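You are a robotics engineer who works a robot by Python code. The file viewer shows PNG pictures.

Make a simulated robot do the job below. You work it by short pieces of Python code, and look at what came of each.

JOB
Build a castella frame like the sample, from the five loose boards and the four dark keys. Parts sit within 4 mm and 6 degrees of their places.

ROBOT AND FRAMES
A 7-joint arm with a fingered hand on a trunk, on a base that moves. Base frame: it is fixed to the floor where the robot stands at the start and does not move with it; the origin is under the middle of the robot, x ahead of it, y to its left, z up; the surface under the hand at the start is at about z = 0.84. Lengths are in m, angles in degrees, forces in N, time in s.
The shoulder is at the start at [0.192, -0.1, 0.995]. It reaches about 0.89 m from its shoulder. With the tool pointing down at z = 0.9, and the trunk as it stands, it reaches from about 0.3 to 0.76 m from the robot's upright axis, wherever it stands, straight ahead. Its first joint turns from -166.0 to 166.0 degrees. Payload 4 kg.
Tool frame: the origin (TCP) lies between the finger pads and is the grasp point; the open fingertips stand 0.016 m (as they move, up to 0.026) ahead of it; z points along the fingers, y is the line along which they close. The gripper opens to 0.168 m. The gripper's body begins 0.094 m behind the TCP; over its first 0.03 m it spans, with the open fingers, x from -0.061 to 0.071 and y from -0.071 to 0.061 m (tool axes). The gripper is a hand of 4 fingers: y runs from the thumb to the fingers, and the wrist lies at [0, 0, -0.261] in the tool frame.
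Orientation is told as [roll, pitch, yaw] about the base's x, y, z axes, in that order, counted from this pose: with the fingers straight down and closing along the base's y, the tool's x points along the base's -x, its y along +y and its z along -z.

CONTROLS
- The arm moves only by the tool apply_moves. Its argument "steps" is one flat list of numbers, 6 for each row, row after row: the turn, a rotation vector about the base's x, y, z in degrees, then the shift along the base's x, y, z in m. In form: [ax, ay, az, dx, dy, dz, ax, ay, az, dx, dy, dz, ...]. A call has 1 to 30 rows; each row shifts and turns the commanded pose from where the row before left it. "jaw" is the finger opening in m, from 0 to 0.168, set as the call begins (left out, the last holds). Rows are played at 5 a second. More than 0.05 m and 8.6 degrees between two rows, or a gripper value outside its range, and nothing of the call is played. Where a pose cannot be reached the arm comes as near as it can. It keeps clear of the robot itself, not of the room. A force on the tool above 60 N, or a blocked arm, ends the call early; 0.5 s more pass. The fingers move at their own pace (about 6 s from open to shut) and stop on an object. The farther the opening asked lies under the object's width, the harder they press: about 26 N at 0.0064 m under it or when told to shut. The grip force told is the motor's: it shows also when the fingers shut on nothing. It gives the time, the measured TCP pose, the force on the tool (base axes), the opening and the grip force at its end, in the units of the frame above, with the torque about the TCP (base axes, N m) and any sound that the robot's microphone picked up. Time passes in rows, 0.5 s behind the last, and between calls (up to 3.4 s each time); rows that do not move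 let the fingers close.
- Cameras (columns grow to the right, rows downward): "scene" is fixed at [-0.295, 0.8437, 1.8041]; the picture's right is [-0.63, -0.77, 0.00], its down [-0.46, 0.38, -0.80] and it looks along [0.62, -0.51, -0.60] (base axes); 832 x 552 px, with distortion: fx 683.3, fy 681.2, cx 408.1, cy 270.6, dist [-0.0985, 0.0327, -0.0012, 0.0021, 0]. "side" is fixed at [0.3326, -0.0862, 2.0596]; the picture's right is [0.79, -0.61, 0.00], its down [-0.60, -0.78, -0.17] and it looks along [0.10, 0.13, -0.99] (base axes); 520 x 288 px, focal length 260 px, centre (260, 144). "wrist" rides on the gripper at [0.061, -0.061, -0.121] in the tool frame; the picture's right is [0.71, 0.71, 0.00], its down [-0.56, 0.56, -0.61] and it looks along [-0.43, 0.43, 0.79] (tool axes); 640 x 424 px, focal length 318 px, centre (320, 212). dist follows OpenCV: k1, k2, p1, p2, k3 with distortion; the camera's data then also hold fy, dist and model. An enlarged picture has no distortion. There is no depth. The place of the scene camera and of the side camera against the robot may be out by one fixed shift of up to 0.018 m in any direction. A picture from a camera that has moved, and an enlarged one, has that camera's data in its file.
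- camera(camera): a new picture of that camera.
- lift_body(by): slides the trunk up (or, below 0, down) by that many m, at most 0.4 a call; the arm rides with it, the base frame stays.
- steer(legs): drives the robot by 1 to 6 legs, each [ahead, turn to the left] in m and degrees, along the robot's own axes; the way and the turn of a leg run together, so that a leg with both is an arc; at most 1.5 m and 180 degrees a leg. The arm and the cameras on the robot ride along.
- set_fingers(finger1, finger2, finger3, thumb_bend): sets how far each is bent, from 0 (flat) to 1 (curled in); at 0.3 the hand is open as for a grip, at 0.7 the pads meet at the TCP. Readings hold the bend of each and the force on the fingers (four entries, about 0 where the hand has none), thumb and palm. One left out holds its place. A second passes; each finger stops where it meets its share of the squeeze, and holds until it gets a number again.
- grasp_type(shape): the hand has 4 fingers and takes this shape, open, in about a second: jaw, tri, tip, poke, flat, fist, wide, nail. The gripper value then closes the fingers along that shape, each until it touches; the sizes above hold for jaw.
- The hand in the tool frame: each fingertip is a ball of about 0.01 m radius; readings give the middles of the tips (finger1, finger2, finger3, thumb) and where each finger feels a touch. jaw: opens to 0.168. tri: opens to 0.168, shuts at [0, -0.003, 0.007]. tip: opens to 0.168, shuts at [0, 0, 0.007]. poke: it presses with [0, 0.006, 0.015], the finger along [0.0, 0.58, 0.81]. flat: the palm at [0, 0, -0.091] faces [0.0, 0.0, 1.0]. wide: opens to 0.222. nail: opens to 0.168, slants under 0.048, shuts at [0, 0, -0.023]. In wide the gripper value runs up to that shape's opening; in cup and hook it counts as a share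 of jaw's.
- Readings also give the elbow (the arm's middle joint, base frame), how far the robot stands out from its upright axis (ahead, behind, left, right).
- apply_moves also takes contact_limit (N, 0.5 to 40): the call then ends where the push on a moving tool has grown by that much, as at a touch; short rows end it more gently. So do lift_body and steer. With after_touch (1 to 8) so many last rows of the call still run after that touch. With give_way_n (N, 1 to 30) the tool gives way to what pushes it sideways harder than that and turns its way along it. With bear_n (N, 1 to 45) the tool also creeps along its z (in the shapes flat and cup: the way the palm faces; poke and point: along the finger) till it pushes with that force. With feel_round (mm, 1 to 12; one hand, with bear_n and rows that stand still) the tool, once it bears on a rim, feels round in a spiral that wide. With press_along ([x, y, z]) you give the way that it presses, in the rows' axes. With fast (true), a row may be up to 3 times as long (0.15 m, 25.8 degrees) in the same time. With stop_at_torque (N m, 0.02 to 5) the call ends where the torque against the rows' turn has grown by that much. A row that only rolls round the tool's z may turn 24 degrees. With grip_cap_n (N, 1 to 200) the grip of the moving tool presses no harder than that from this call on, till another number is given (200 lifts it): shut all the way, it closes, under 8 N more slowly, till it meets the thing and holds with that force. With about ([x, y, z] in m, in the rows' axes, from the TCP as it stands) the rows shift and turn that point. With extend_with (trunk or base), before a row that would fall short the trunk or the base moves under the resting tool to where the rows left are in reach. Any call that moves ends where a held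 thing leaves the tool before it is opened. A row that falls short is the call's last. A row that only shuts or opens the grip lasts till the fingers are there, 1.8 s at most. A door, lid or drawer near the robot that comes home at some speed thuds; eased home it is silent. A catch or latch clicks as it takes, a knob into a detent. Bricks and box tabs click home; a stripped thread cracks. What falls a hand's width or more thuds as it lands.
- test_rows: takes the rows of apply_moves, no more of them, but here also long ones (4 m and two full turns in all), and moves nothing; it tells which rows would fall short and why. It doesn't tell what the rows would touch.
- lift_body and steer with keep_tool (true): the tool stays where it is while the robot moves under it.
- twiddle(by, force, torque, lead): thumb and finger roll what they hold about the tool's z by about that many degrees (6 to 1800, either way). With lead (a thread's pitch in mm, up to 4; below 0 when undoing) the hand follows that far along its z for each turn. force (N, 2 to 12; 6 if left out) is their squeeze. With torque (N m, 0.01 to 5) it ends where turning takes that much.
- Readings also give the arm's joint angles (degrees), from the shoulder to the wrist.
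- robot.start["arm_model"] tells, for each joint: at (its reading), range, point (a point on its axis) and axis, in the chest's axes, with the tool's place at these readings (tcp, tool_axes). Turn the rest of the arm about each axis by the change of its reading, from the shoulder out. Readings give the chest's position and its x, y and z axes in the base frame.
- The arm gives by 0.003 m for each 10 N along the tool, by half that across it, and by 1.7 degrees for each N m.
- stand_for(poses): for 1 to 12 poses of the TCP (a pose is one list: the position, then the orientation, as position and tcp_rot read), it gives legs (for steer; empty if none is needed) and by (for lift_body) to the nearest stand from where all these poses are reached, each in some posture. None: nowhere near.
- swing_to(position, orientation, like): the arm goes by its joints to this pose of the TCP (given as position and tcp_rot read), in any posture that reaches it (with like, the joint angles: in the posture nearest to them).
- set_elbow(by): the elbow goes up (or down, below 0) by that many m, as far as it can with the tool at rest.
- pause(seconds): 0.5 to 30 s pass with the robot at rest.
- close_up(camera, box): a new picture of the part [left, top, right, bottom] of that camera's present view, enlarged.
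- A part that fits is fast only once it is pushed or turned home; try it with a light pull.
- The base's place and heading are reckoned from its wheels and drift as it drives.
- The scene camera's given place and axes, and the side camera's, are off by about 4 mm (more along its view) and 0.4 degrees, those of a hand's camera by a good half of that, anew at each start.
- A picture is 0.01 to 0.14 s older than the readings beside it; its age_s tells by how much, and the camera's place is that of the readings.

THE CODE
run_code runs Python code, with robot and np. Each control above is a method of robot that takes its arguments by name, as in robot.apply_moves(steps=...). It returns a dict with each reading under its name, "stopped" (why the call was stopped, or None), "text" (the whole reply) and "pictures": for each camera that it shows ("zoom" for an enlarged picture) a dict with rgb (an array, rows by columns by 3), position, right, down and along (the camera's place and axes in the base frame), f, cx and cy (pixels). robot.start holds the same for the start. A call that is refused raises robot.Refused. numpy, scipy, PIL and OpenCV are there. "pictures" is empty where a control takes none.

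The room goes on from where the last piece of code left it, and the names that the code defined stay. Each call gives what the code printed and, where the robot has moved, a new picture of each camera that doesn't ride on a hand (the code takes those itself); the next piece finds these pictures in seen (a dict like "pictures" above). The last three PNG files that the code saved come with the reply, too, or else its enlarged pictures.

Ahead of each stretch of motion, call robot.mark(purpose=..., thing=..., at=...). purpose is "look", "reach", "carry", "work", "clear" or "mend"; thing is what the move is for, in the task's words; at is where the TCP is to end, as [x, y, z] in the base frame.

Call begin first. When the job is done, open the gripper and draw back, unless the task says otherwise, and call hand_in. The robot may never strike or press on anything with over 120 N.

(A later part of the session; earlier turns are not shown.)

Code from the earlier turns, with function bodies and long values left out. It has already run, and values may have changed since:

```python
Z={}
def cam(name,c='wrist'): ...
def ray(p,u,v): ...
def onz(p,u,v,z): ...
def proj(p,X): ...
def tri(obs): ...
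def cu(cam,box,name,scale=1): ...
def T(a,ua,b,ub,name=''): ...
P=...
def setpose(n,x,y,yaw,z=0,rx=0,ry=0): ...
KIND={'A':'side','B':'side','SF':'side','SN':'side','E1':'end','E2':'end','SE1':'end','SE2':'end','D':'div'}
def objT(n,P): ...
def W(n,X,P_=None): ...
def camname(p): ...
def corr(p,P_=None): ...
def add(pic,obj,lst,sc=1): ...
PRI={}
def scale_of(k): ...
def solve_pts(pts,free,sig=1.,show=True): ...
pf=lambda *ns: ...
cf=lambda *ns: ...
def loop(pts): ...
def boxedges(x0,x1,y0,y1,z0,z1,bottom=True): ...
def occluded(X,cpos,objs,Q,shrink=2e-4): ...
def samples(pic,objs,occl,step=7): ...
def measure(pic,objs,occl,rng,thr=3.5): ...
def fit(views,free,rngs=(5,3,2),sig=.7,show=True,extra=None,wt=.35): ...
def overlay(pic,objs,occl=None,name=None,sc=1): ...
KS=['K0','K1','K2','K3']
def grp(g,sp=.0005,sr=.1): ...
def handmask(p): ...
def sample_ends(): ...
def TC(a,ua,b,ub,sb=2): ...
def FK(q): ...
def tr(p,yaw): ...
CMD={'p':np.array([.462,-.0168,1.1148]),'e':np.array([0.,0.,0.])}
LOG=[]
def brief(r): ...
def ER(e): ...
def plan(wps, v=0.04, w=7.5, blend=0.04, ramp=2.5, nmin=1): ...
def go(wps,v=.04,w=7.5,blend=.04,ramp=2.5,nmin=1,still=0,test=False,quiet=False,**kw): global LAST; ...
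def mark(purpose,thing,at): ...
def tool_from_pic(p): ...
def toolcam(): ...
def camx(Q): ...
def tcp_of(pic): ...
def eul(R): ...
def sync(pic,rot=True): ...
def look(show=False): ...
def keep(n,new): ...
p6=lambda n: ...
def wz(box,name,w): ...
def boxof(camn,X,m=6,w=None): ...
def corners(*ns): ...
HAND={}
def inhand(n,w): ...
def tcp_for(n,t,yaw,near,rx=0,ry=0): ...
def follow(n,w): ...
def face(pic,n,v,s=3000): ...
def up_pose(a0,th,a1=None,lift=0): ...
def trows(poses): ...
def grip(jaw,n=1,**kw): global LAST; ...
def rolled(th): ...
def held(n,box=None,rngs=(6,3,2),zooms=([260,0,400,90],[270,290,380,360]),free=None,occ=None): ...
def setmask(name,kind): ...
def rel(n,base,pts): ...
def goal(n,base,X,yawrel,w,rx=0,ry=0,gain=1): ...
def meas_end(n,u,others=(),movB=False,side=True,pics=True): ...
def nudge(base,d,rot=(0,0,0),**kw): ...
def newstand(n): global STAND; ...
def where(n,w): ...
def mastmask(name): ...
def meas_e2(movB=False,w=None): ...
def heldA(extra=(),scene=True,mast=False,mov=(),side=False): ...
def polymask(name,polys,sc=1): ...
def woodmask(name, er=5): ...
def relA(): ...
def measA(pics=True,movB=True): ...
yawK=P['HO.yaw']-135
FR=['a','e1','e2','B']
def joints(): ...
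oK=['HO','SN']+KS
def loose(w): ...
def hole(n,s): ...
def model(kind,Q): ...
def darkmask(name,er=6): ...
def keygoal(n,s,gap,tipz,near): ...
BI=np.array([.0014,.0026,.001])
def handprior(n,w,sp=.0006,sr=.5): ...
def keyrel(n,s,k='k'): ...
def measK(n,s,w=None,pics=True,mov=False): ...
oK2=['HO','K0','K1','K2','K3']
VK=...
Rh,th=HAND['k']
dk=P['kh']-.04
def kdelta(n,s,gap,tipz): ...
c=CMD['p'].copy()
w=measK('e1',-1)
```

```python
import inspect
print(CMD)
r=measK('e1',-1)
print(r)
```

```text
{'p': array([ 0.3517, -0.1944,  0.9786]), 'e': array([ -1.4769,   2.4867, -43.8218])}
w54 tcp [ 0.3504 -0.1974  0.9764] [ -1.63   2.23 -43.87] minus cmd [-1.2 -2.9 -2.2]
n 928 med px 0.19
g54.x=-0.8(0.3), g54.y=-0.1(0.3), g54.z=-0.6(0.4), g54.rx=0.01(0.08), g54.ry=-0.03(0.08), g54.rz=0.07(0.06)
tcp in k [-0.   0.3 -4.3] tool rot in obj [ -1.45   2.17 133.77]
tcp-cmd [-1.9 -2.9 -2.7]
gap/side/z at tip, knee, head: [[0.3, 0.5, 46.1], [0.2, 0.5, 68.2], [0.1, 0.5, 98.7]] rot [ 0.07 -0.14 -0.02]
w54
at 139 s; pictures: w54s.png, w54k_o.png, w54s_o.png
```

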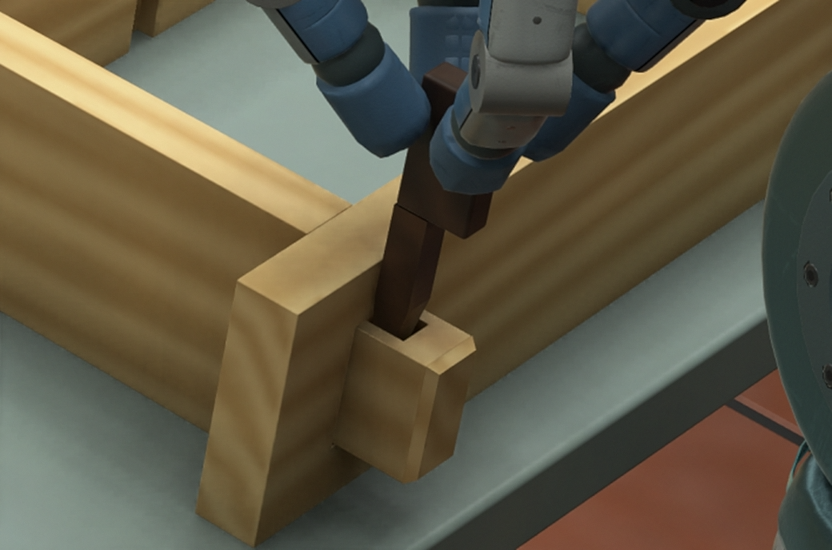

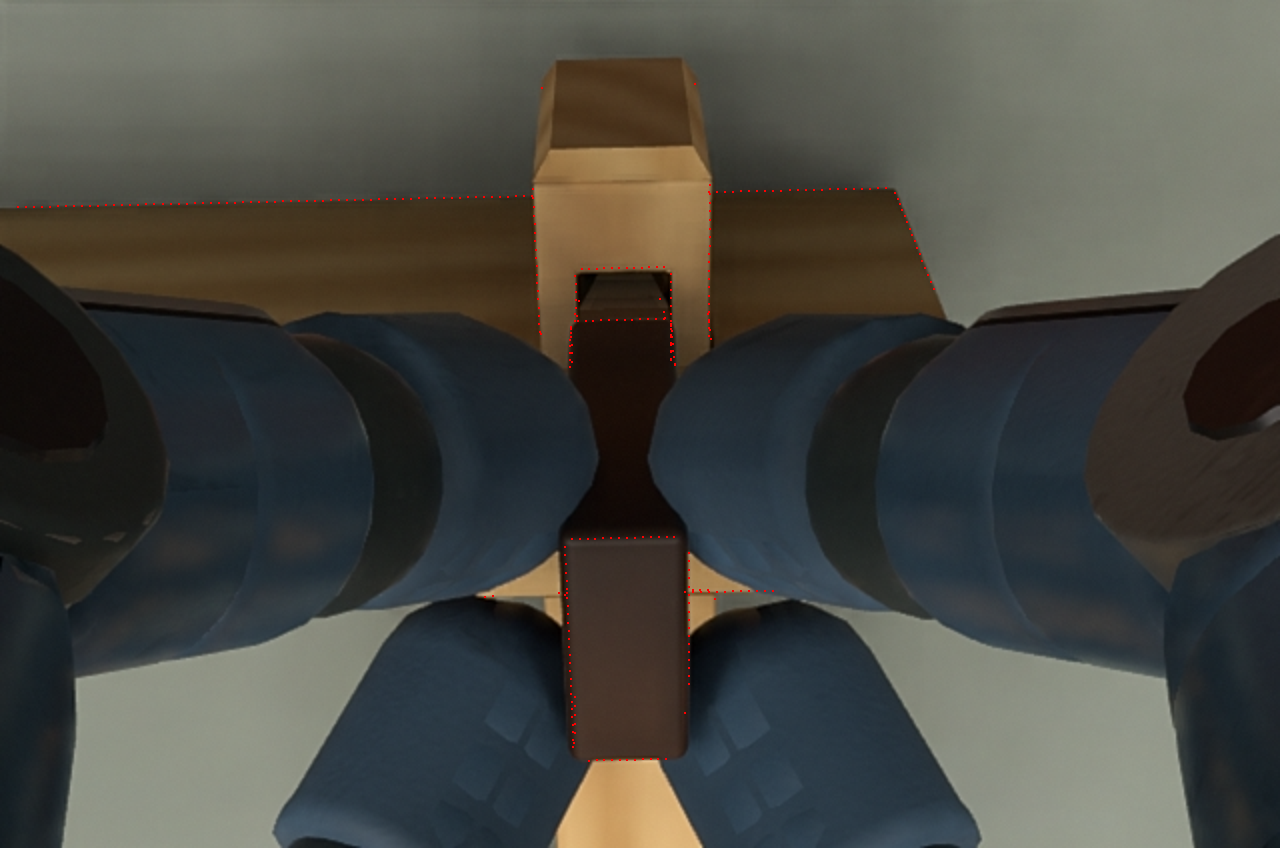

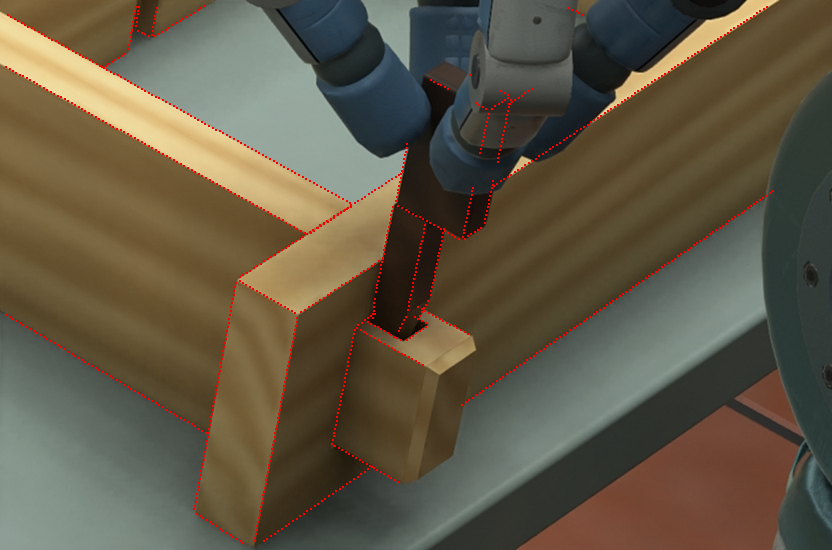

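```python
d1=kdelta('e1',-1,0.6,39.); d2=kdelta('e1',-1,0.6,6.4)
p0=CMD['p'].copy(); e0=CMD['e'].copy()
mark('work','first dark key',p0+d2)
r=go([(p0+d1,e0),(p0+d2,e0)],v=.004,ramp=1.5,blend=.004,contact_limit=6)
print(r['text'][:1500])
w=measK('e1',-1)
```

```text
gap/side/z at tip, knee, head: [[0.3, 0.5, 46.1], [0.2, 0.5, 68.2], [0.1, 0.5, 98.7]] rot [ 0.07 -0.14 -0.02]
gap/side/z at tip, knee, head: [[0.3, 0.5, 46.1], [0.2, 0.5, 68.2], [0.1, 0.5, 98.7]] rot [ 0.07 -0.14 -0.02]
t 141.5 stop None pos [0.3496, -0.1949, 0.9381] rot [-1.6, 2.2, -43.8] F [-0.4, 0.4, 0.0] T [0.03, 0.01, 0.01] gap 0.0179 grip 7.6
  cmd [ 0.3513 -0.1939  0.9389] [ -1.4769   2.4867 -43.8218] q [67.4, -44.1, -2.2, 134.9, 1.1, 49.9, -70.5] base [0.0014, 0.0568, -0.1] chest [-0.0, 0.0615, 1.104]
  tips [[0.0172, 0.0003, 0.0052], [0.0, 0.0169, 0.0065], [-0.0167, -0.0002, 0.0059], [-0.0003, -0.0175, 0.006]] ff [6.8, 6.5, 5.6, 0.0, 7.3, 0.0]
   {'touch': [[0.0114, -0.0056, 0.0056], [-0.0041, 0.011, 0.0059], [-0.01, 0.0038, 0.006], [0.0042, -0.0118, 0.0065]], "joints allow a turn about the tool's z of": [270.0, -100.0]}
clock: 141.5
position: [0.3496, -0.1949, 0.9381]
tcp_rot: [-1.6, 2.2, -43.8]
wrist_force: [-0.4, 0.4, 0.0]
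ft_torque: [0.03, 0.01, 0.01]
finger_gap: 0.0179
finger_force: 7.6
shape: jaw
bend: [0.67, 0.66, 0.67, 0.66]
finger forces: [6.8, 6.5, 5.6, 0.0, 7.3, 0.0]
fingertips: [[0.0172, 0.0003, 0.0052], [0.0, 0.0169, 0.0065], [-0.0167, -0.0002, 0.0059], [-0.0003, -0.0175, 0.006]]
touch: [[0.0114, -0.0056, 0.0056], [-0.0041, 0.011, 0.0059], [-0.01, 0.0038, 0.006], [0.0042, -0.0118, 0.0065]]
joint angles: [67.4, -44.1, -2.2, 134.9, 1.1, 49.9, -70.5]
elbow: [0.1446, -0.1046, 1.3675]
joints allow a turn about the tool's z of: [270.0, -100.0]
trunk travel left (down, up): [-0.587, 0.003]
robot x, y, heading: [0.0014, 0.0568, -0.1]
stands out: [0.415, 0.258, 0.267, 0.317]
chest position: [-0.0, 0.0615, 1.104]
chest axes: [[1.0, -0.0022, 0.0], [0.0022, 1.0, 0.0001], [0.0, -0.0001, 1.0]]
w55 tcp [ 0.3498 -0.196   0.9374] [ -1.56   2.18 -43.88] minus cmd [-1.4 -2.1 -1.6]
n 490 med px 0.22
g55.x=-0.4(0.3), g55.y=-0.5(0.4), g55.z=0.1(0.4), g55.rx=-0.02(0.08), g55.ry=0.02(0.08), g55.rz=0.05(0.08)
tcp in k [-0.   0.3 -4.4] tool rot in obj [ -1.37   2.02 133.75]
tcp-cmd [-1.9 -2.6 -1.5]
gap/side/z at tip, knee, head: [[0.8, -0.4, 7.7], [0.7, -0.4, 29.9], [0.6, -0.4, 60.3]] rot [ 0.03 -0.27 -0.03]
at 142 s; pictures: scene, side, w55s.png, w55k_o.png, w55s_o.png
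```

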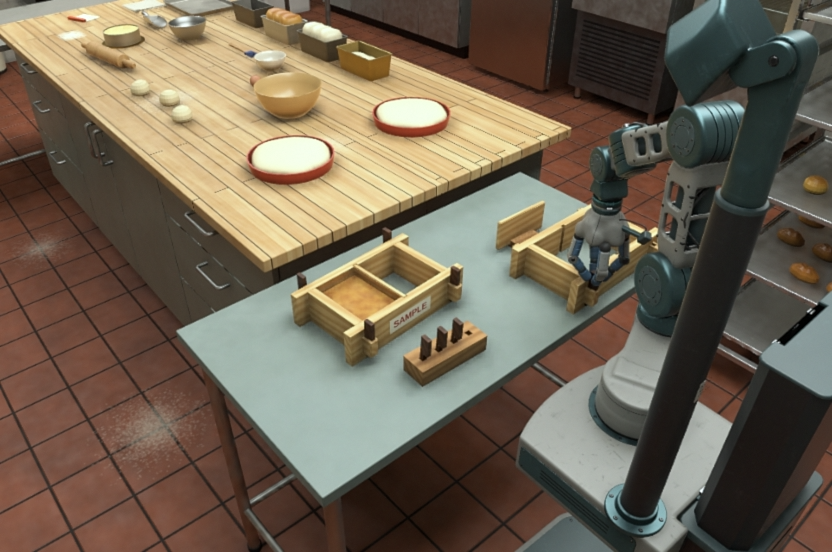

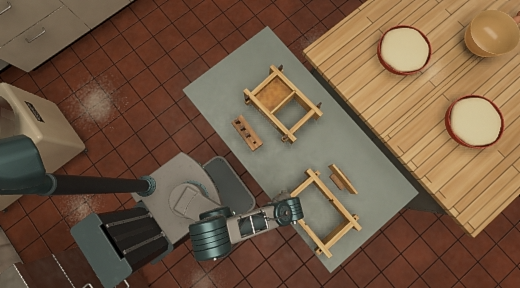

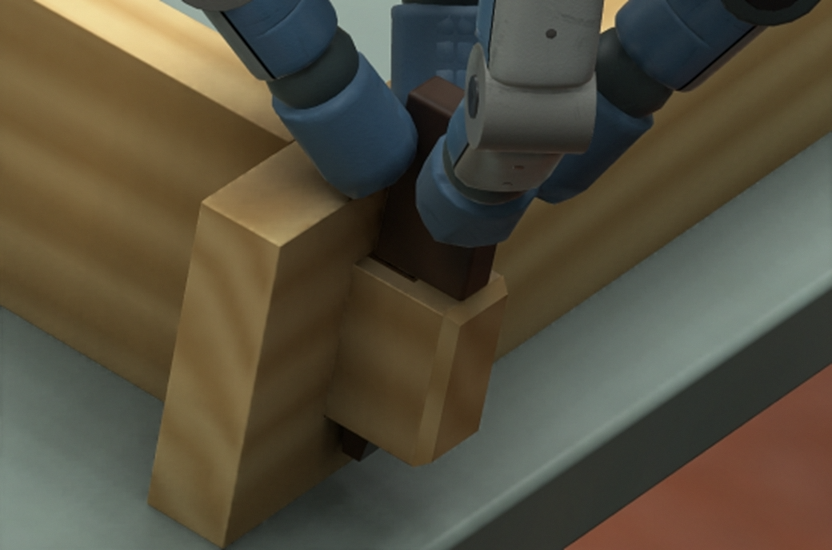

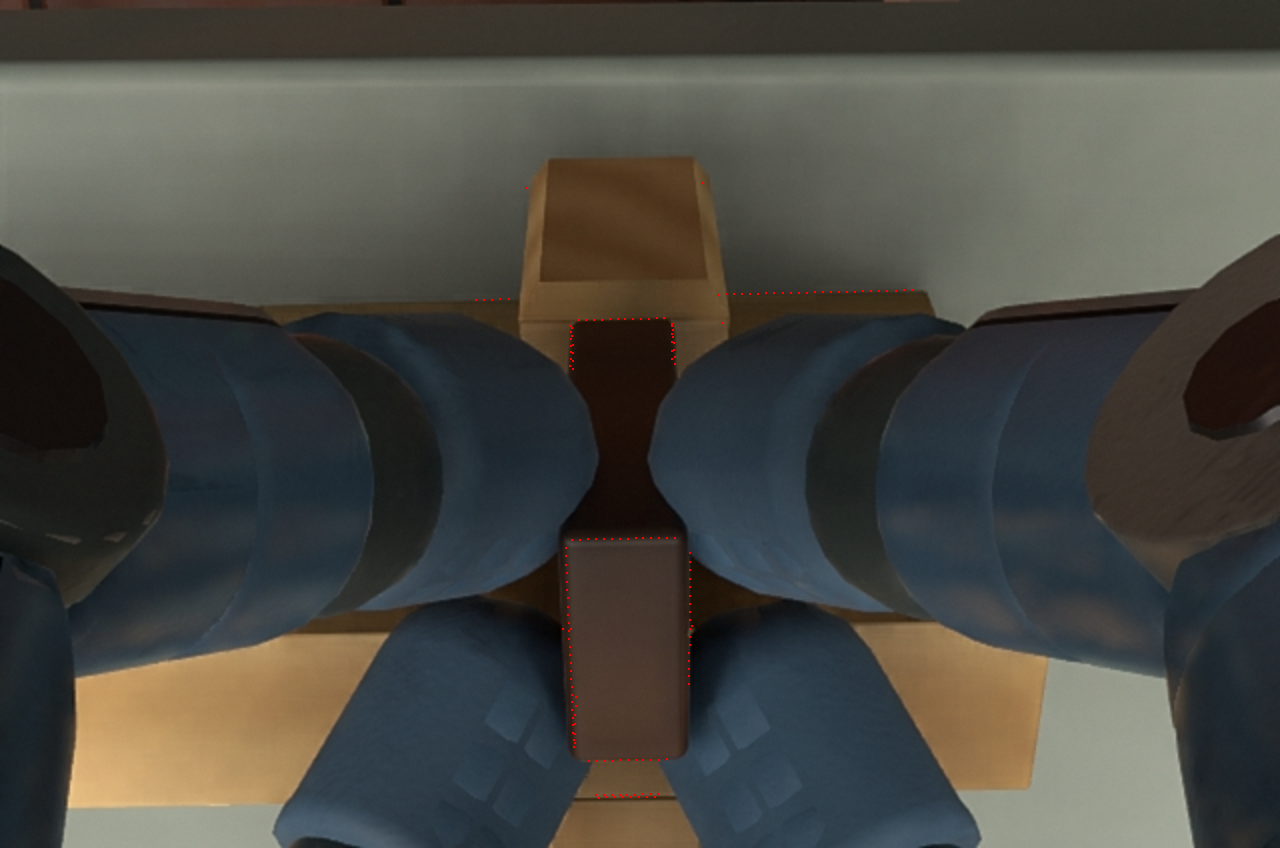

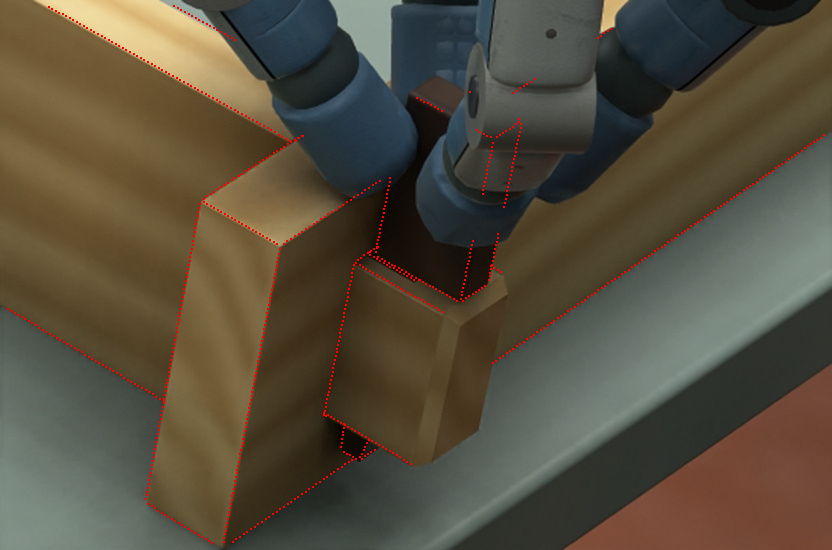

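```python
for p,e,r in LOG[-14:]:
    print(np.round(p,4),np.round(e,1),r['finger_gap'],r['fingertips'][1],np.round((np.array(r['position'])-p)*1000,1),r['clock'])
print(oK,KS,KIND)
for n in ['K0','K1','K2','K3']: print(n,[round(P[n+'.'+k],4) for k in ['x','y','z','rx','ry','yaw']])
```

```text
[ 0.3228 -0.3196  0.895 ] [   0.2   -0.2 -223.8] 0.0319 [-0.0006, 0.0231, 0.0058] [ 0.1 -3.3 -1. ] 108.4
[ 0.3287 -0.3195  0.895 ] [   0.2   -0.2 -223.8] 0.0319 [-0.0006, 0.0231, 0.0058] [ 0.  -3.9 -0.6] 110.0
[ 0.3329 -0.3194  0.894 ] [  -0.2    0.1 -223.6] 0.0319 [-0.0006, 0.0231, 0.0058] [-1.6 -3.2  0.1] 112.3
[ 0.3329 -0.3194  0.8927] [  -0.3    0.  -223.6] 0.0322 [-0.0006, 0.0231, 0.0058] [ 0.2 -1.3  0.9] 113.8
[ 0.3488 -0.3189  0.8927] [  -0.3    0.  -222.6] 0.0322 [-0.0006, 0.0231, 0.0058] [-0.8 -3.8  0.9] 116.2
[ 0.3778 -0.3174  0.8928] [  -0.3    0.  -222.7] 0.0322 [-0.0006, 0.0231, 0.0058] [-1.3 -2.7 -0.4] 119.2
[0.4218 0.0996 0.9768] [  0.    0.  -45.6] 0.0582 [0.0001, 0.0362, 0.0059] [-3.3 -3.2 -1.6] 126.2
[0.4246 0.0997 0.9373] [  0.    0.  -45.4] 0.0386 [0.0, 0.0293, 0.0071] [-1.3 -4.3 -1.5] 127.5
[0.4226 0.0997 0.9378] [  0.    0.  -45.4] 0.0312 [-0.0004, 0.0201, 0.0029] [-1.9 -2.1 -0. ] 128.6
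[0.4222 0.099  0.9373] [  0.    0.  -45.4] 0.0181 [0.0, 0.0169, 0.0065] [-0.9 -1.9 -0.4] 130.6
[0.4222 0.099  1.0373] [  0.    0.  -45.4] 0.0181 [0.0, 0.0169, 0.0065] [-2.2 -2.4  0.4] 133.3
[ 0.3426 -0.1947  1.0011] [ -1.5   2.5 -43.8] 0.018 [0.0, 0.0169, 0.0065] [-3.2 -1.1 -0.2] 136.6
[ 0.3517 -0.1944  0.9786] [ -1.5   2.5 -43.8] 0.0179 [0.0, 0.0169, 0.0065] [-0.9 -2.4 -2.5] 138.6
[ 0.3513 -0.1939  0.9389] [ -1.5   2.5 -43.8] 0.0179 [0.0, 0.0169, 0.0065] [-1.7 -1.  -0.8] 141.5
['HO', 'SN', 'K0', 'K1', 'K2', 'K3'] ['K0', 'K1', 'K2', 'K3'] {'A': 'side', 'B': 'side', 'SF': 'side', 'SN': 'side', 'E1': 'end', 'E2': 'end', 'SE1': 'end', 'SE2': 'end', 'D': 'div', 'HO': 'hold', 'ST': 'stand', 'K0': 'key', 'K1': 'key', 'K2': 'key', 'K3': 'key', 'SD': 'div', 'e1': 'end', 'F1': 'end', 'H15': 'end', 'B0': 'side', 'e2': 'end', 'a': 'side', 'a0': 'side', 'k': 'key'}
K0 [0.4214, 0.2175, 0.1, -0.0055, 2.2564, 179.2744]
K1 [0.4208, 0.1775, 0.1002, 0.1077, 2.3634, 179.4032]
K2 [0.4205, 0.1373, 0.1001, 0.0112, 2.2149, 179.4644]
K3 [0.4202, 0.0974, 0.1003, 0.0184, 2.04, 179.3698]
at 142 s; pictures: none, as the robot has not moved
```

```python
p0=CMD['p'].copy(); e0=CMD['e'].copy()
mark('work','first dark key',p0+[0,0,-.0016])
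r=go([(p0+[0,0,-.0016],e0)],v=.001,ramp=0,contact_limit=4)
keep('k','k1'); P['k1.z']=0.102
HK0=HAND['k']
p0=CMD['p'].copy()
mark('clear','first dark key',p0+[0,0,.05])
grip(.038,1)
gK=W('K2',[0,0,-.0035]); 
hov=gK+[0,0,.03]+BI
mark('reach','second dark key',gK)
r=go([(p0+[0,0,.075],e0),(hov+[0,0,.045],yawK),(hov,yawK)],v=.036,ramp=3.5,blend=.04)
w=look(True)
oK=['HO','SN','K0','K1','K2']; KS=['K0','K1','K2']
```

```text
t 142.5 stop None pos [0.3501, -0.1978, 0.9389] rot [-1.6, 2.1, -43.7] F [1.6, 1.1, 2.7] T [0.04, -0.02, 0.01] gap 0.0181 grip 8.3
  cmd [ 0.3513 -0.1939  0.9373] [ -1.4769   2.4867 -43.8218] q [67.5, -44.0, -2.2, 134.9, 1.1, 49.8, -70.7] base [0.0014, 0.0568, -0.1] chest [0.0001, 0.0616, 1.104]
  tips [[0.0172, 0.0003, 0.0052], [0.0, 0.0169, 0.0065], [-0.0167, -0.0002, 0.0059], [-0.0003, -0.0175, 0.006]] ff [7.3, 6.7, 5.7, 0.0, 7.5, 0.0]
   {'touch': [[0.0118, -0.0048, 0.0056], [-0.0035, 0.0109, 0.006], [-0.0107, 0.0039, 0.0055], [0.004, -0.0112, 0.0059]], "joints allow a turn about the tool's z of": [270.0, -100.0]}
t 143.8 stop None pos [0.3496, -0.198, 0.939] rot [-1.6, 2.1, -43.7] F [-0.1, -0.6, 2.3] T [0.03, -0.05, -0.03] gap 0.0432 grip 0.0
  cmd [ 0.3513 -0.1939  0.9373] [ -1.4769   2.4867 -43.8218] q [67.5, -44.0, -2.2, 135.0, 1.1, 49.7, -70.7] base [0.0013, 0.0568, -0.1] chest [-0.0001, 0.0616, 1.104]
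  tips [[0.0297, 0.0, 0.0066], [0.0002, 0.0338, 0.0056], [-0.0331, -0.0002, 0.0064], [0.0002, -0.0281, 0.006]] ff [0.0, 1.5, 1.3, 0.0, 0.0, 0.0]
   {'mean force': [0.33, 0.11, 1.82], 'touch': [None, [-0.0059, 0.0353, 0.0169], [-0.0331, 0.0056, 0.0166], None], "joints allow a turn about the tool's z of": [270.0, -100.0]}
t 147.4 stop None pos [0.4202, 0.1383, 0.9673] rot [0.0, -0.1, -45.4] F [0.3, 0.5, -0.3] T [0.01, 0.0, -0.03] gap 0.0366 grip 0.0
  cmd [0.4221 0.1399 0.9671] [  0.       0.     -45.5921] q [23.0, -58.0, -7.7, 134.0, 0.3, 53.7, -10.0] base [0.0014, 0.0568, -0.1] chest [-0.0, 0.0615, 1.1037]
  tips [[0.0297, 0.0, 0.0066], [-0.0003, 0.0295, 0.0069], [-0.0293, -0.0006, 0.0066], [0.0003, -0.0282, 0.0065]] ff [0.0, 0.0, 0.0, 0.0, 0.0, 0.0]
   {"joints allow a turn about the tool's z of": [210.0, -160.0]}
w56 tcp [0.4208 0.1383 0.9653] [ -0.08  -0.24 -45.47] minus cmd [-1.3 -1.7 -1.8]
at 147 s; pictures: scene, side, w56.png
```

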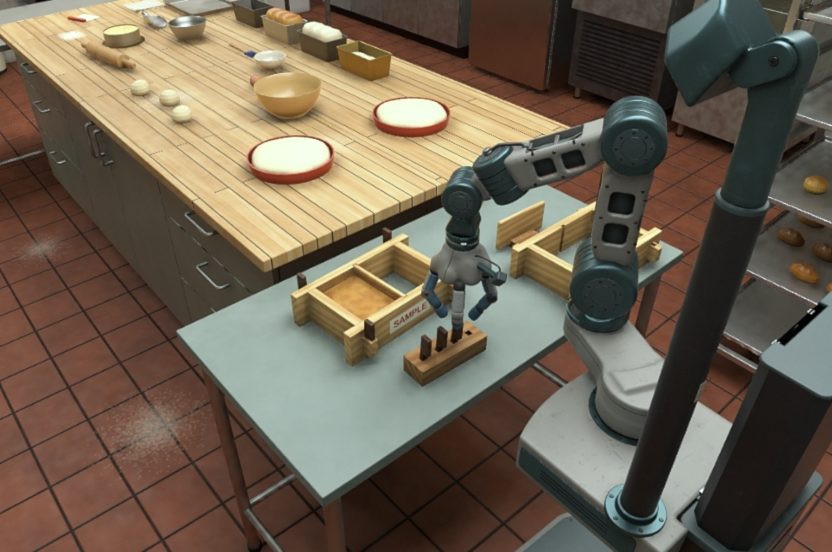

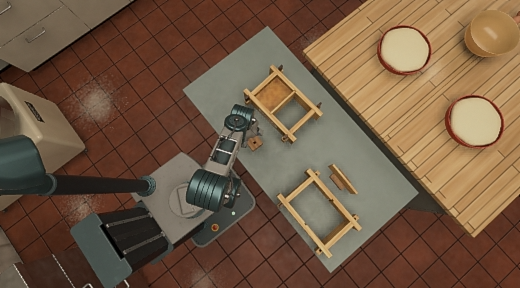

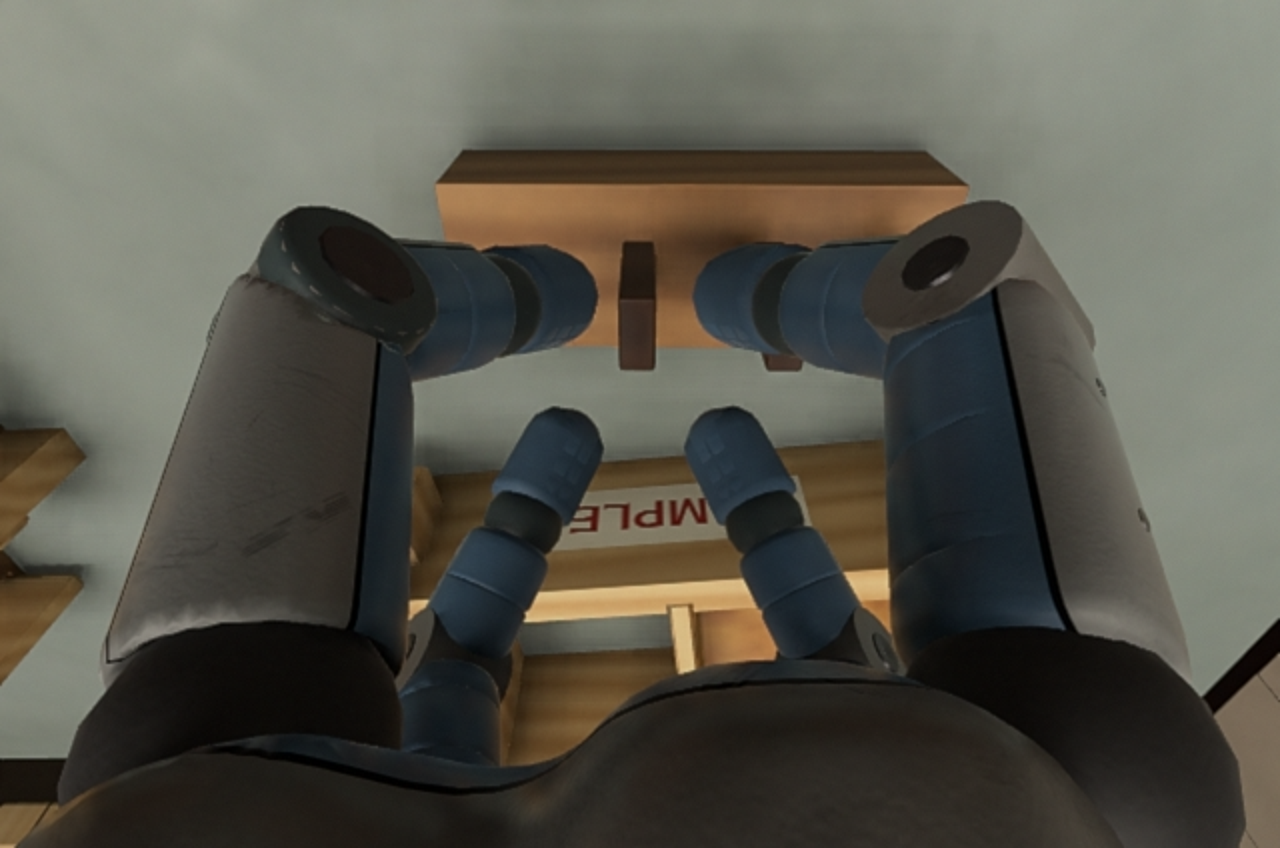

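```python
setmask(w,'open38'); wz([200,50,500,250],w+'k',w); setmask(w+'k','open38')
fit([(w,oK,oK),(w+'k',oK,oK)],loose(w),rngs=(6,3,2),sig=1.2,show=[Z[w]['grp'][0]])
off=where('K2',w)
oF=FR+['k1']
cu('scene',boxof('scene',[W('k1',[0,0,0]),W('e1',[-.1,0,.0])],14),'k1s')
fit([('k1s',oF,oF)],['k1.z'],rngs=(5,3),sig=1.2,show=['k1'])
overlay('k1s',oF); overlay(w+'k',oK,sc=2); keyrel('e1',-1,'k1')
```

```text
n 431 med px 0.12
g56.x=-0.9(0.3), g56.y=0.9(0.4), g56.z=0.3(0.4), g56.rx=0.03(0.10), g56.ry=-0.00(0.08), g56.rz=0.03(0.07)
tcp in K2 [-0.4 -2.  26. ] [ -1.61   1.36 135.09] tcp-cmd [-2.2 -0.6 -1.5]
n 119 med px 0.98
k1.z=56.9(117.6)
gap/side/z at tip, knee, head: [[0.8, -0.4, -37.8], [0.7, -0.4, -15.6], [0.6, -0.4, 14.8]] rot [ 0.03 -0.27 -0.03]
at 147 s; pictures: k1s.png, k1s_o.png, w56k_o.png
```

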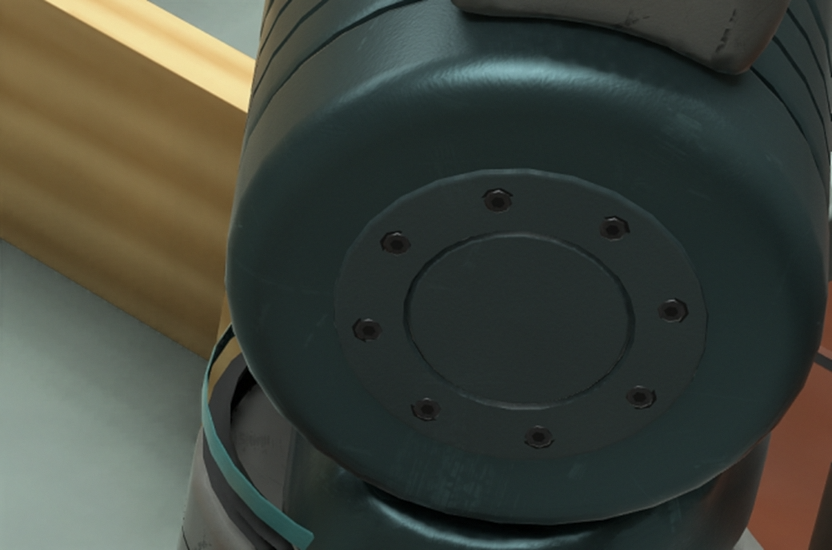

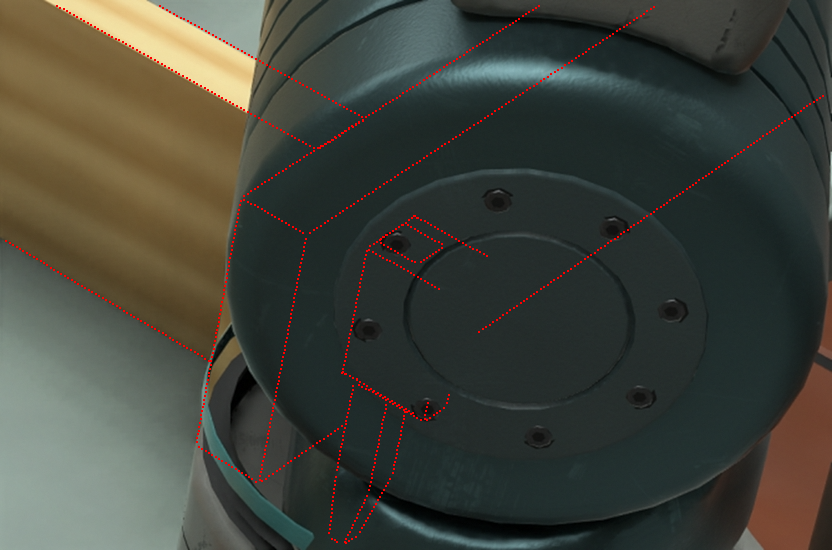

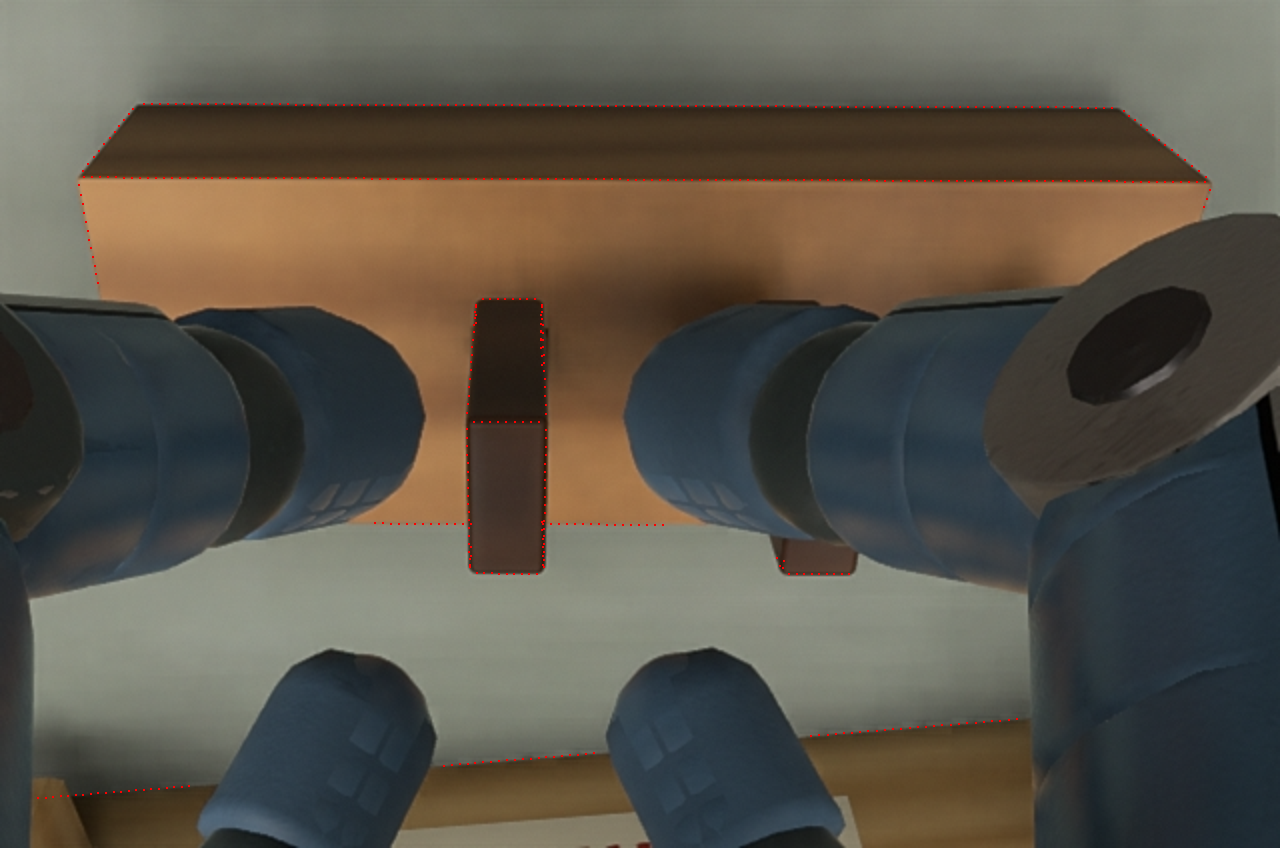

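```python
P['k1.z']=.102
gK=W('K2',[0,0,-.0025])
r=go([(gK-np.array([-.0020,-.0009,-.0015]),yawK)],v=.012,ramp=2)
def seeK(n):
    w=look(); setmask(w,'open38'); wz([200,50,500,250],w+'k',w); setmask(w+'k','open38')
    fit([(w,oK,oK),(w+'k',oK,oK)],loose(w),rngs=(6,3,2),sig=1.2,show=[Z[w]['grp'][0]])
    off=where(n,w); overlay(w+'k',oK,sc=2); return w,off
w,off=seeK('K2')
```

```text
t 148.6 stop None pos [0.4216, 0.1372, 0.9387] rot [0.0, -0.1, -45.4] F [-0.3, 0.6, -0.5] T [0.02, 0.0, -0.01] gap 0.0366 grip 0.0
  cmd [0.4226 0.1382 0.9386] [  0.       0.     -45.5921] q [23.0, -57.5, -4.0, 136.8, 0.3, 47.1, -10.4] base [0.0014, 0.0568, -0.1] chest [-0.0, 0.0616, 1.1037]
  tips [[0.0297, 0.0, 0.0066], [-0.0003, 0.0295, 0.0069], [-0.0293, -0.0006, 0.0066], [0.0003, -0.0282, 0.0065]] ff [0.0, 0.1, 0.0, 0.1, 0.0, 0.1]
   {"joints allow a turn about the tool's z of": [200.0, -160.0]}
w57 tcp [0.4208 0.137  0.9368] [ -0.08  -0.06 -45.52] minus cmd [-1.8 -1.2 -1.8]
n 502 med px 0.16
g57.x=-0.3(0.3), g57.y=0.4(0.3), g57.z=0.3(0.3), g57.rx=-0.04(0.09), g57.ry=-0.07(0.08), g57.rz=0.08(0.07)
tcp in K2 [ 0.  -0.2 -2.4] [ -1.62   1.45 135.07] tcp-cmd [-2.  -0.7 -1.4]
at 149 s; pictures: scene, side, w57k.png, w57k_o.png
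```

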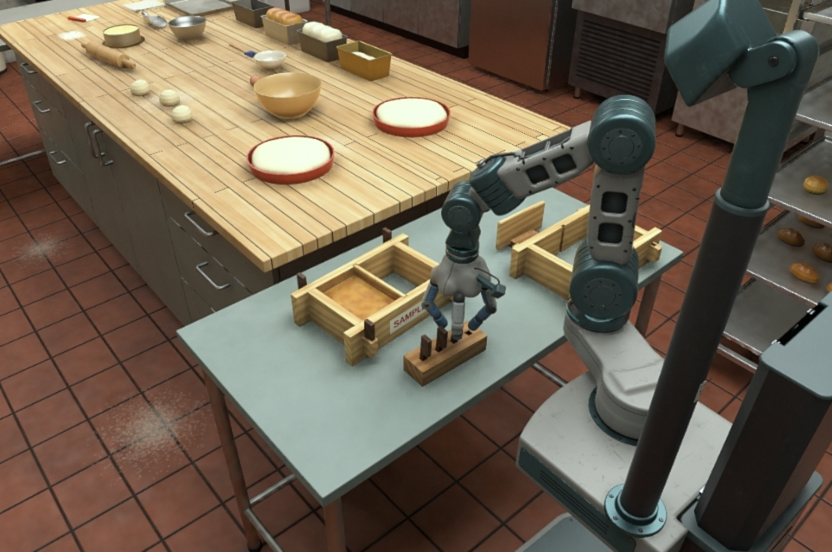

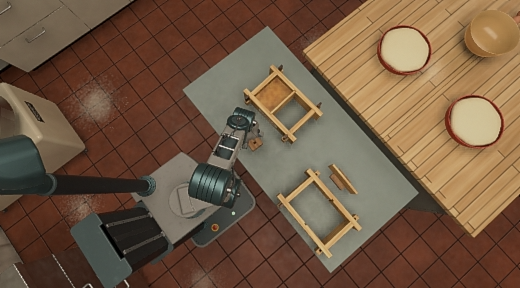

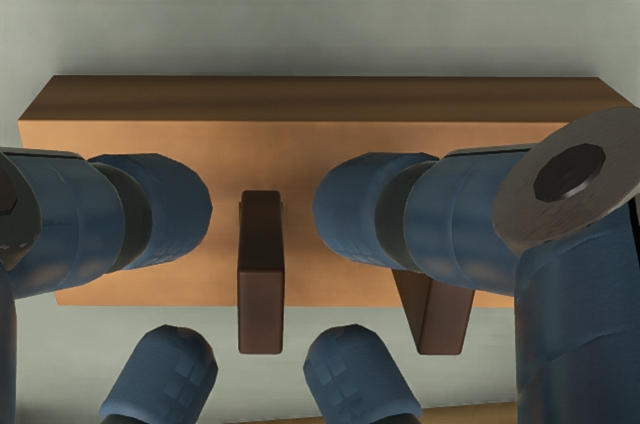

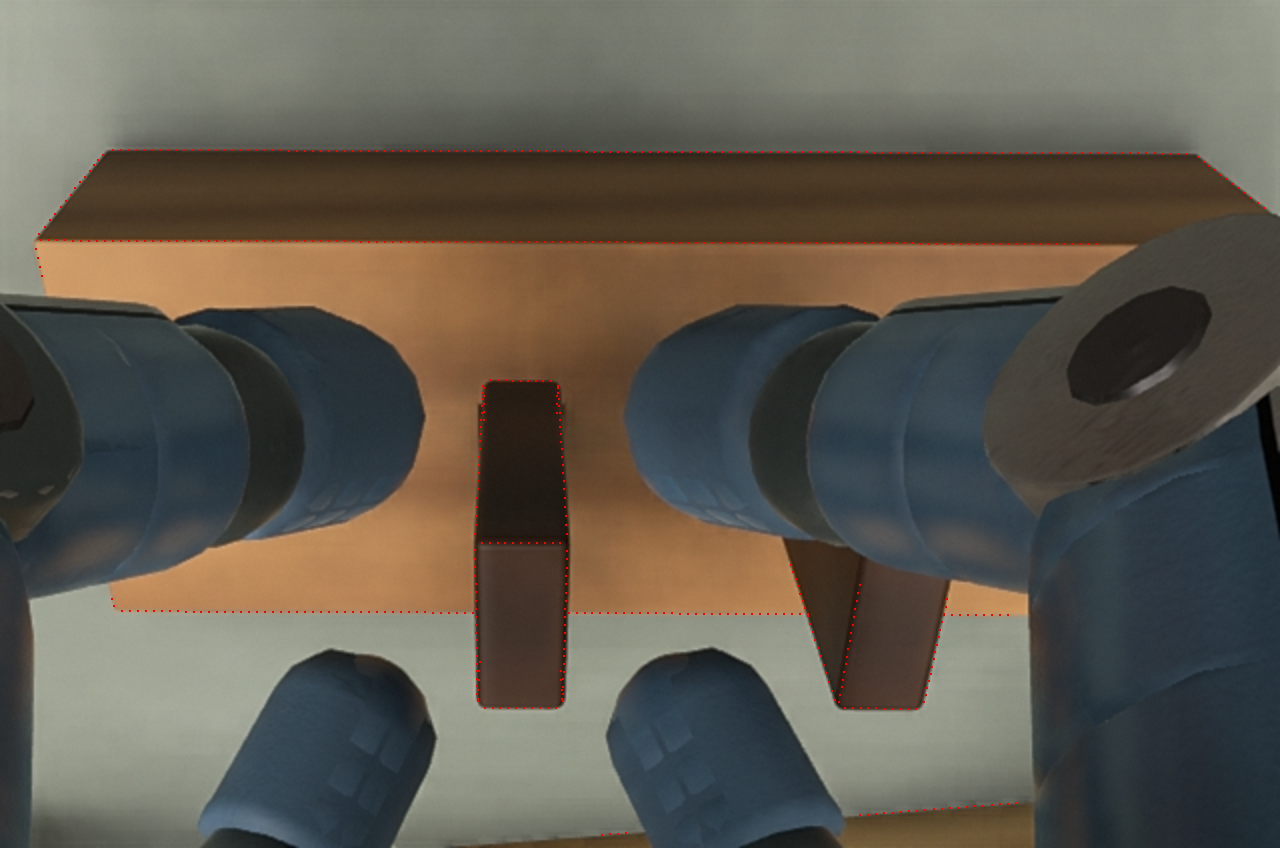

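```python
grip(0.,5,grip_cap_n=8)
def heldK(n):
    w=look(); keep(n,'k'); o=[x for x in oK if x!=n]+['k']
    wz([200,50,500,250],w+'j',w); wz([255,85,395,235],w+'k',w)
    for k in('','j','k'): setmask(w+k,'key')
    fit([(w,o[:-1],o),(w+'j',o[:-1],o)],loose(w),rngs=(6,3),sig=1.2,show=False)
    fit([(w,o[:-1],o),(w+'j',o[:-1],o),(w+'k',['k'],o)],loose(w)+p6('k'),rngs=(10,6,3),sig=1.2,show=['k'])
    inhand('k',w); overlay(w+'k',o,sc=2); return w
w=heldK('K2')
```

```text
t 150.8 stop None pos [0.4218, 0.137, 0.9389] rot [0.0, -0.1, -45.4] F [0.1, 0.8, -1.0] T [-0.01, 0.02, -0.02] gap 0.0137 grip 7.6
  cmd [0.4226 0.1382 0.9386] [  0.       0.     -45.5921] q [23.1, -57.6, -4.0, 136.8, 0.3, 47.2, -10.5] base [0.0014, 0.0568, -0.1] chest [0.0001, 0.0616, 1.1037]
  tips [[0.0178, -0.0003, 0.0067], [0.0006, 0.0151, 0.0066], [-0.0175, -0.0002, 0.0063], [0.0003, -0.015, 0.0059]] ff [8.6, 6.7, 8.2, 0.0, 7.1, 0.0]
   {'mean force': [-0.09, 0.06, 0.15], 'touch': [[0.0111, -0.0017, 0.0064], [-0.0038, 0.0107, 0.007], [-0.0127, 0.0031, 0.0069], [0.0035, -0.009, 0.0057]], "joints allow a turn about the tool's z of": [200.0, -160.0]}
w58 tcp [0.4209 0.1369 0.937 ] [ -0.08  -0.07 -45.5 ] minus cmd [-1.7 -1.3 -1.6]
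n 336 med px 0.13
k.x=396.6(5.3), k.y=136.9(0.5), k.z=129.2(6.0), k.yaw=172.71(2.47), k.rx=-1.79(1.08), k.ry=17.61(3.09)
tcp in k [-13.3  -2.3 -37.3] tool rot in obj [-12.56  12.51 140.23]
at 151 s; pictures: scene, side, w58j.png, w58k.png, w58k_o.png
```

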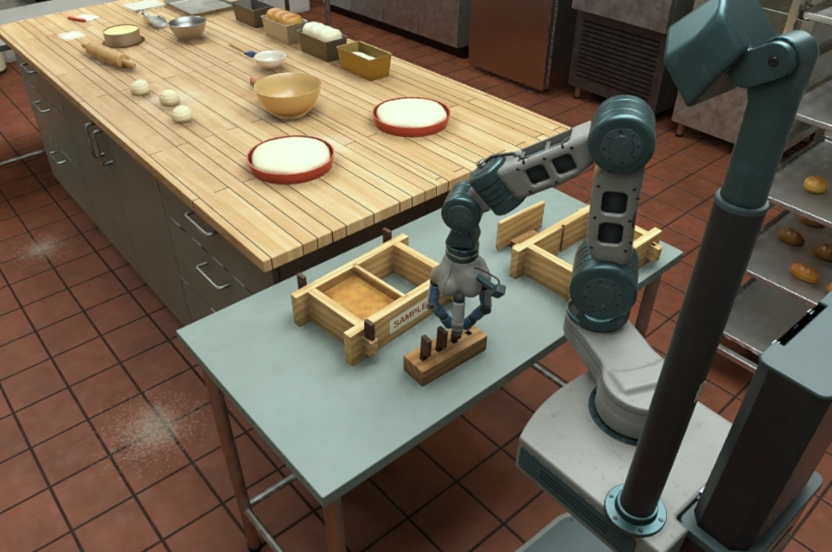

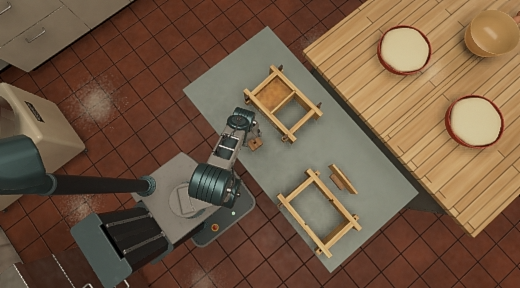

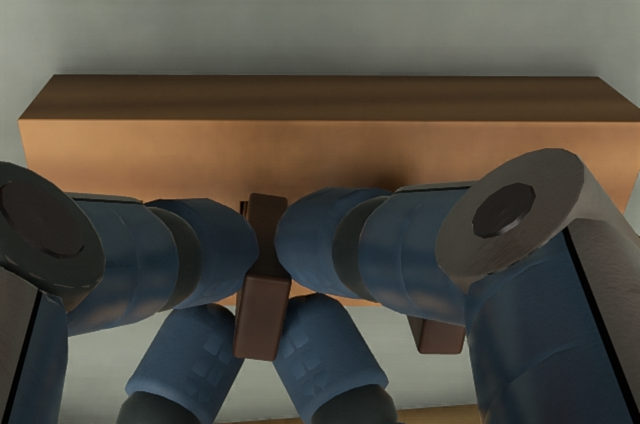

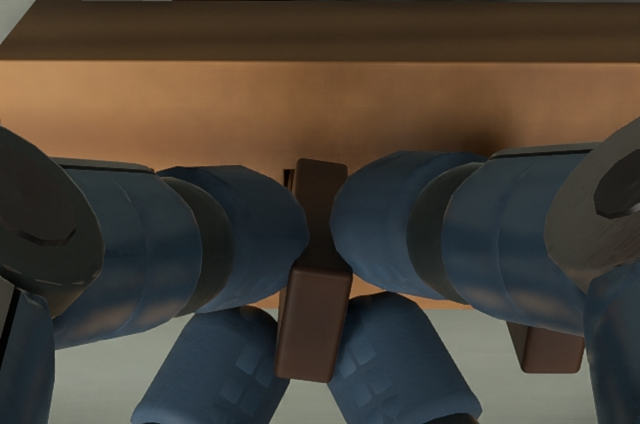

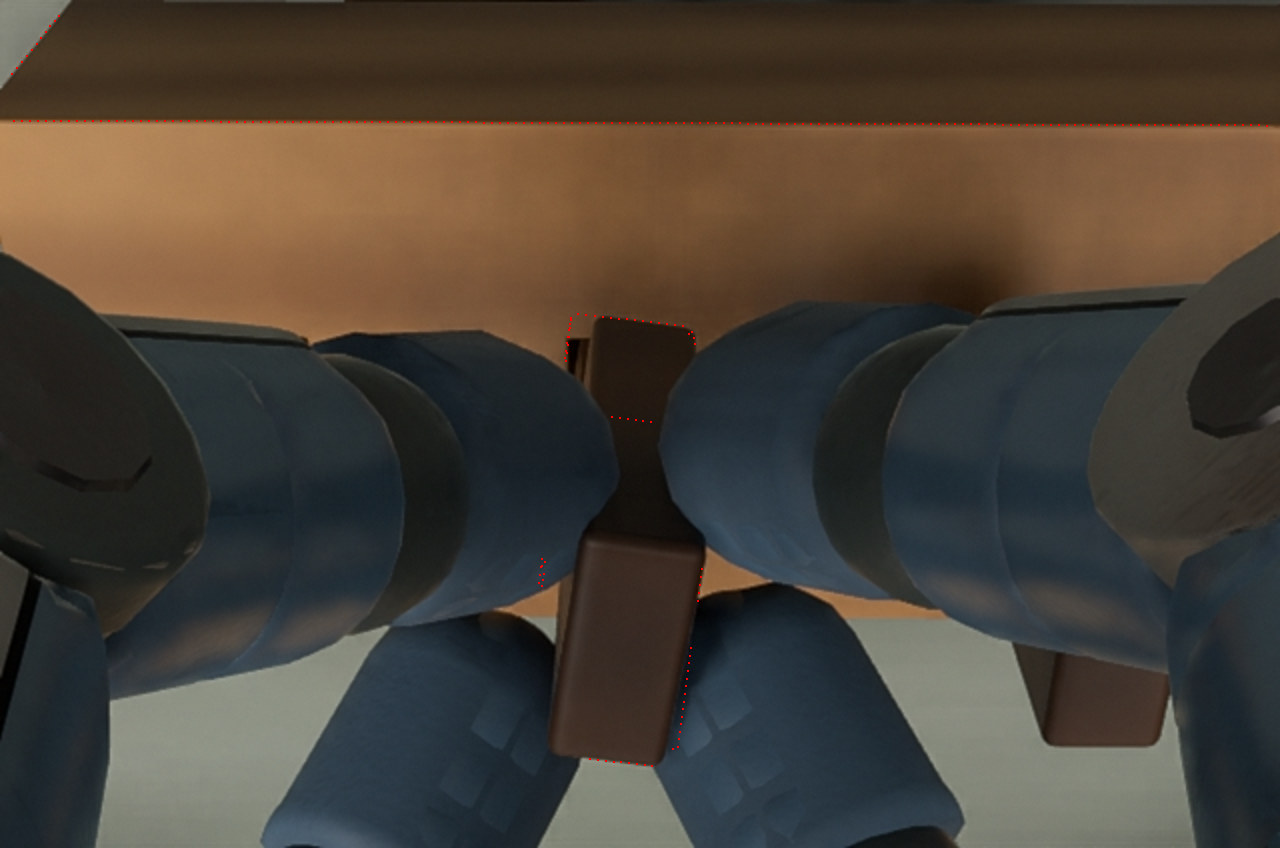

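```python
keep('K2','k'); P['k.yaw']-=7; o=['HO','SN','K0','K1','k']
cu('scene',boxof('scene',[W('k',[0,0,0.01]),W('k',[0,0,-.06])],14),w+'s'); darkmask(w+'s')
fit([(w+'k',['k'],o)],['k.x','k.y','k.yaw'],rngs=(10,6,3),sig=1.2,show=['k'])
fit([(w+'k',['k'],o),(w+'s',['k'],o)],['k.x','k.y','k.yaw','k.rx','k.ry'],rngs=(6,3),sig=1.2,show=['k'])
inhand('k',w); overlay(w+'k',o,sc=2); overlay(w+'s',o)
```

```text
n 41 med px 0.4
k.x=422.4(0.2), k.y=136.8(0.2), k.yaw=170.77(1.60)
n 98 med px 0.25
k.x=422.4(0.2), k.y=136.8(0.1), k.yaw=171.41(0.92), k.rx=-0.62(0.31), k.ry=1.77(0.41)
tcp in k [ 1.7 -0.2 -2.4] tool rot in obj [ -1.62   0.93 143.15]
at 151 s; pictures: w58s.png, w58k_o.png, w58s_o.png
```

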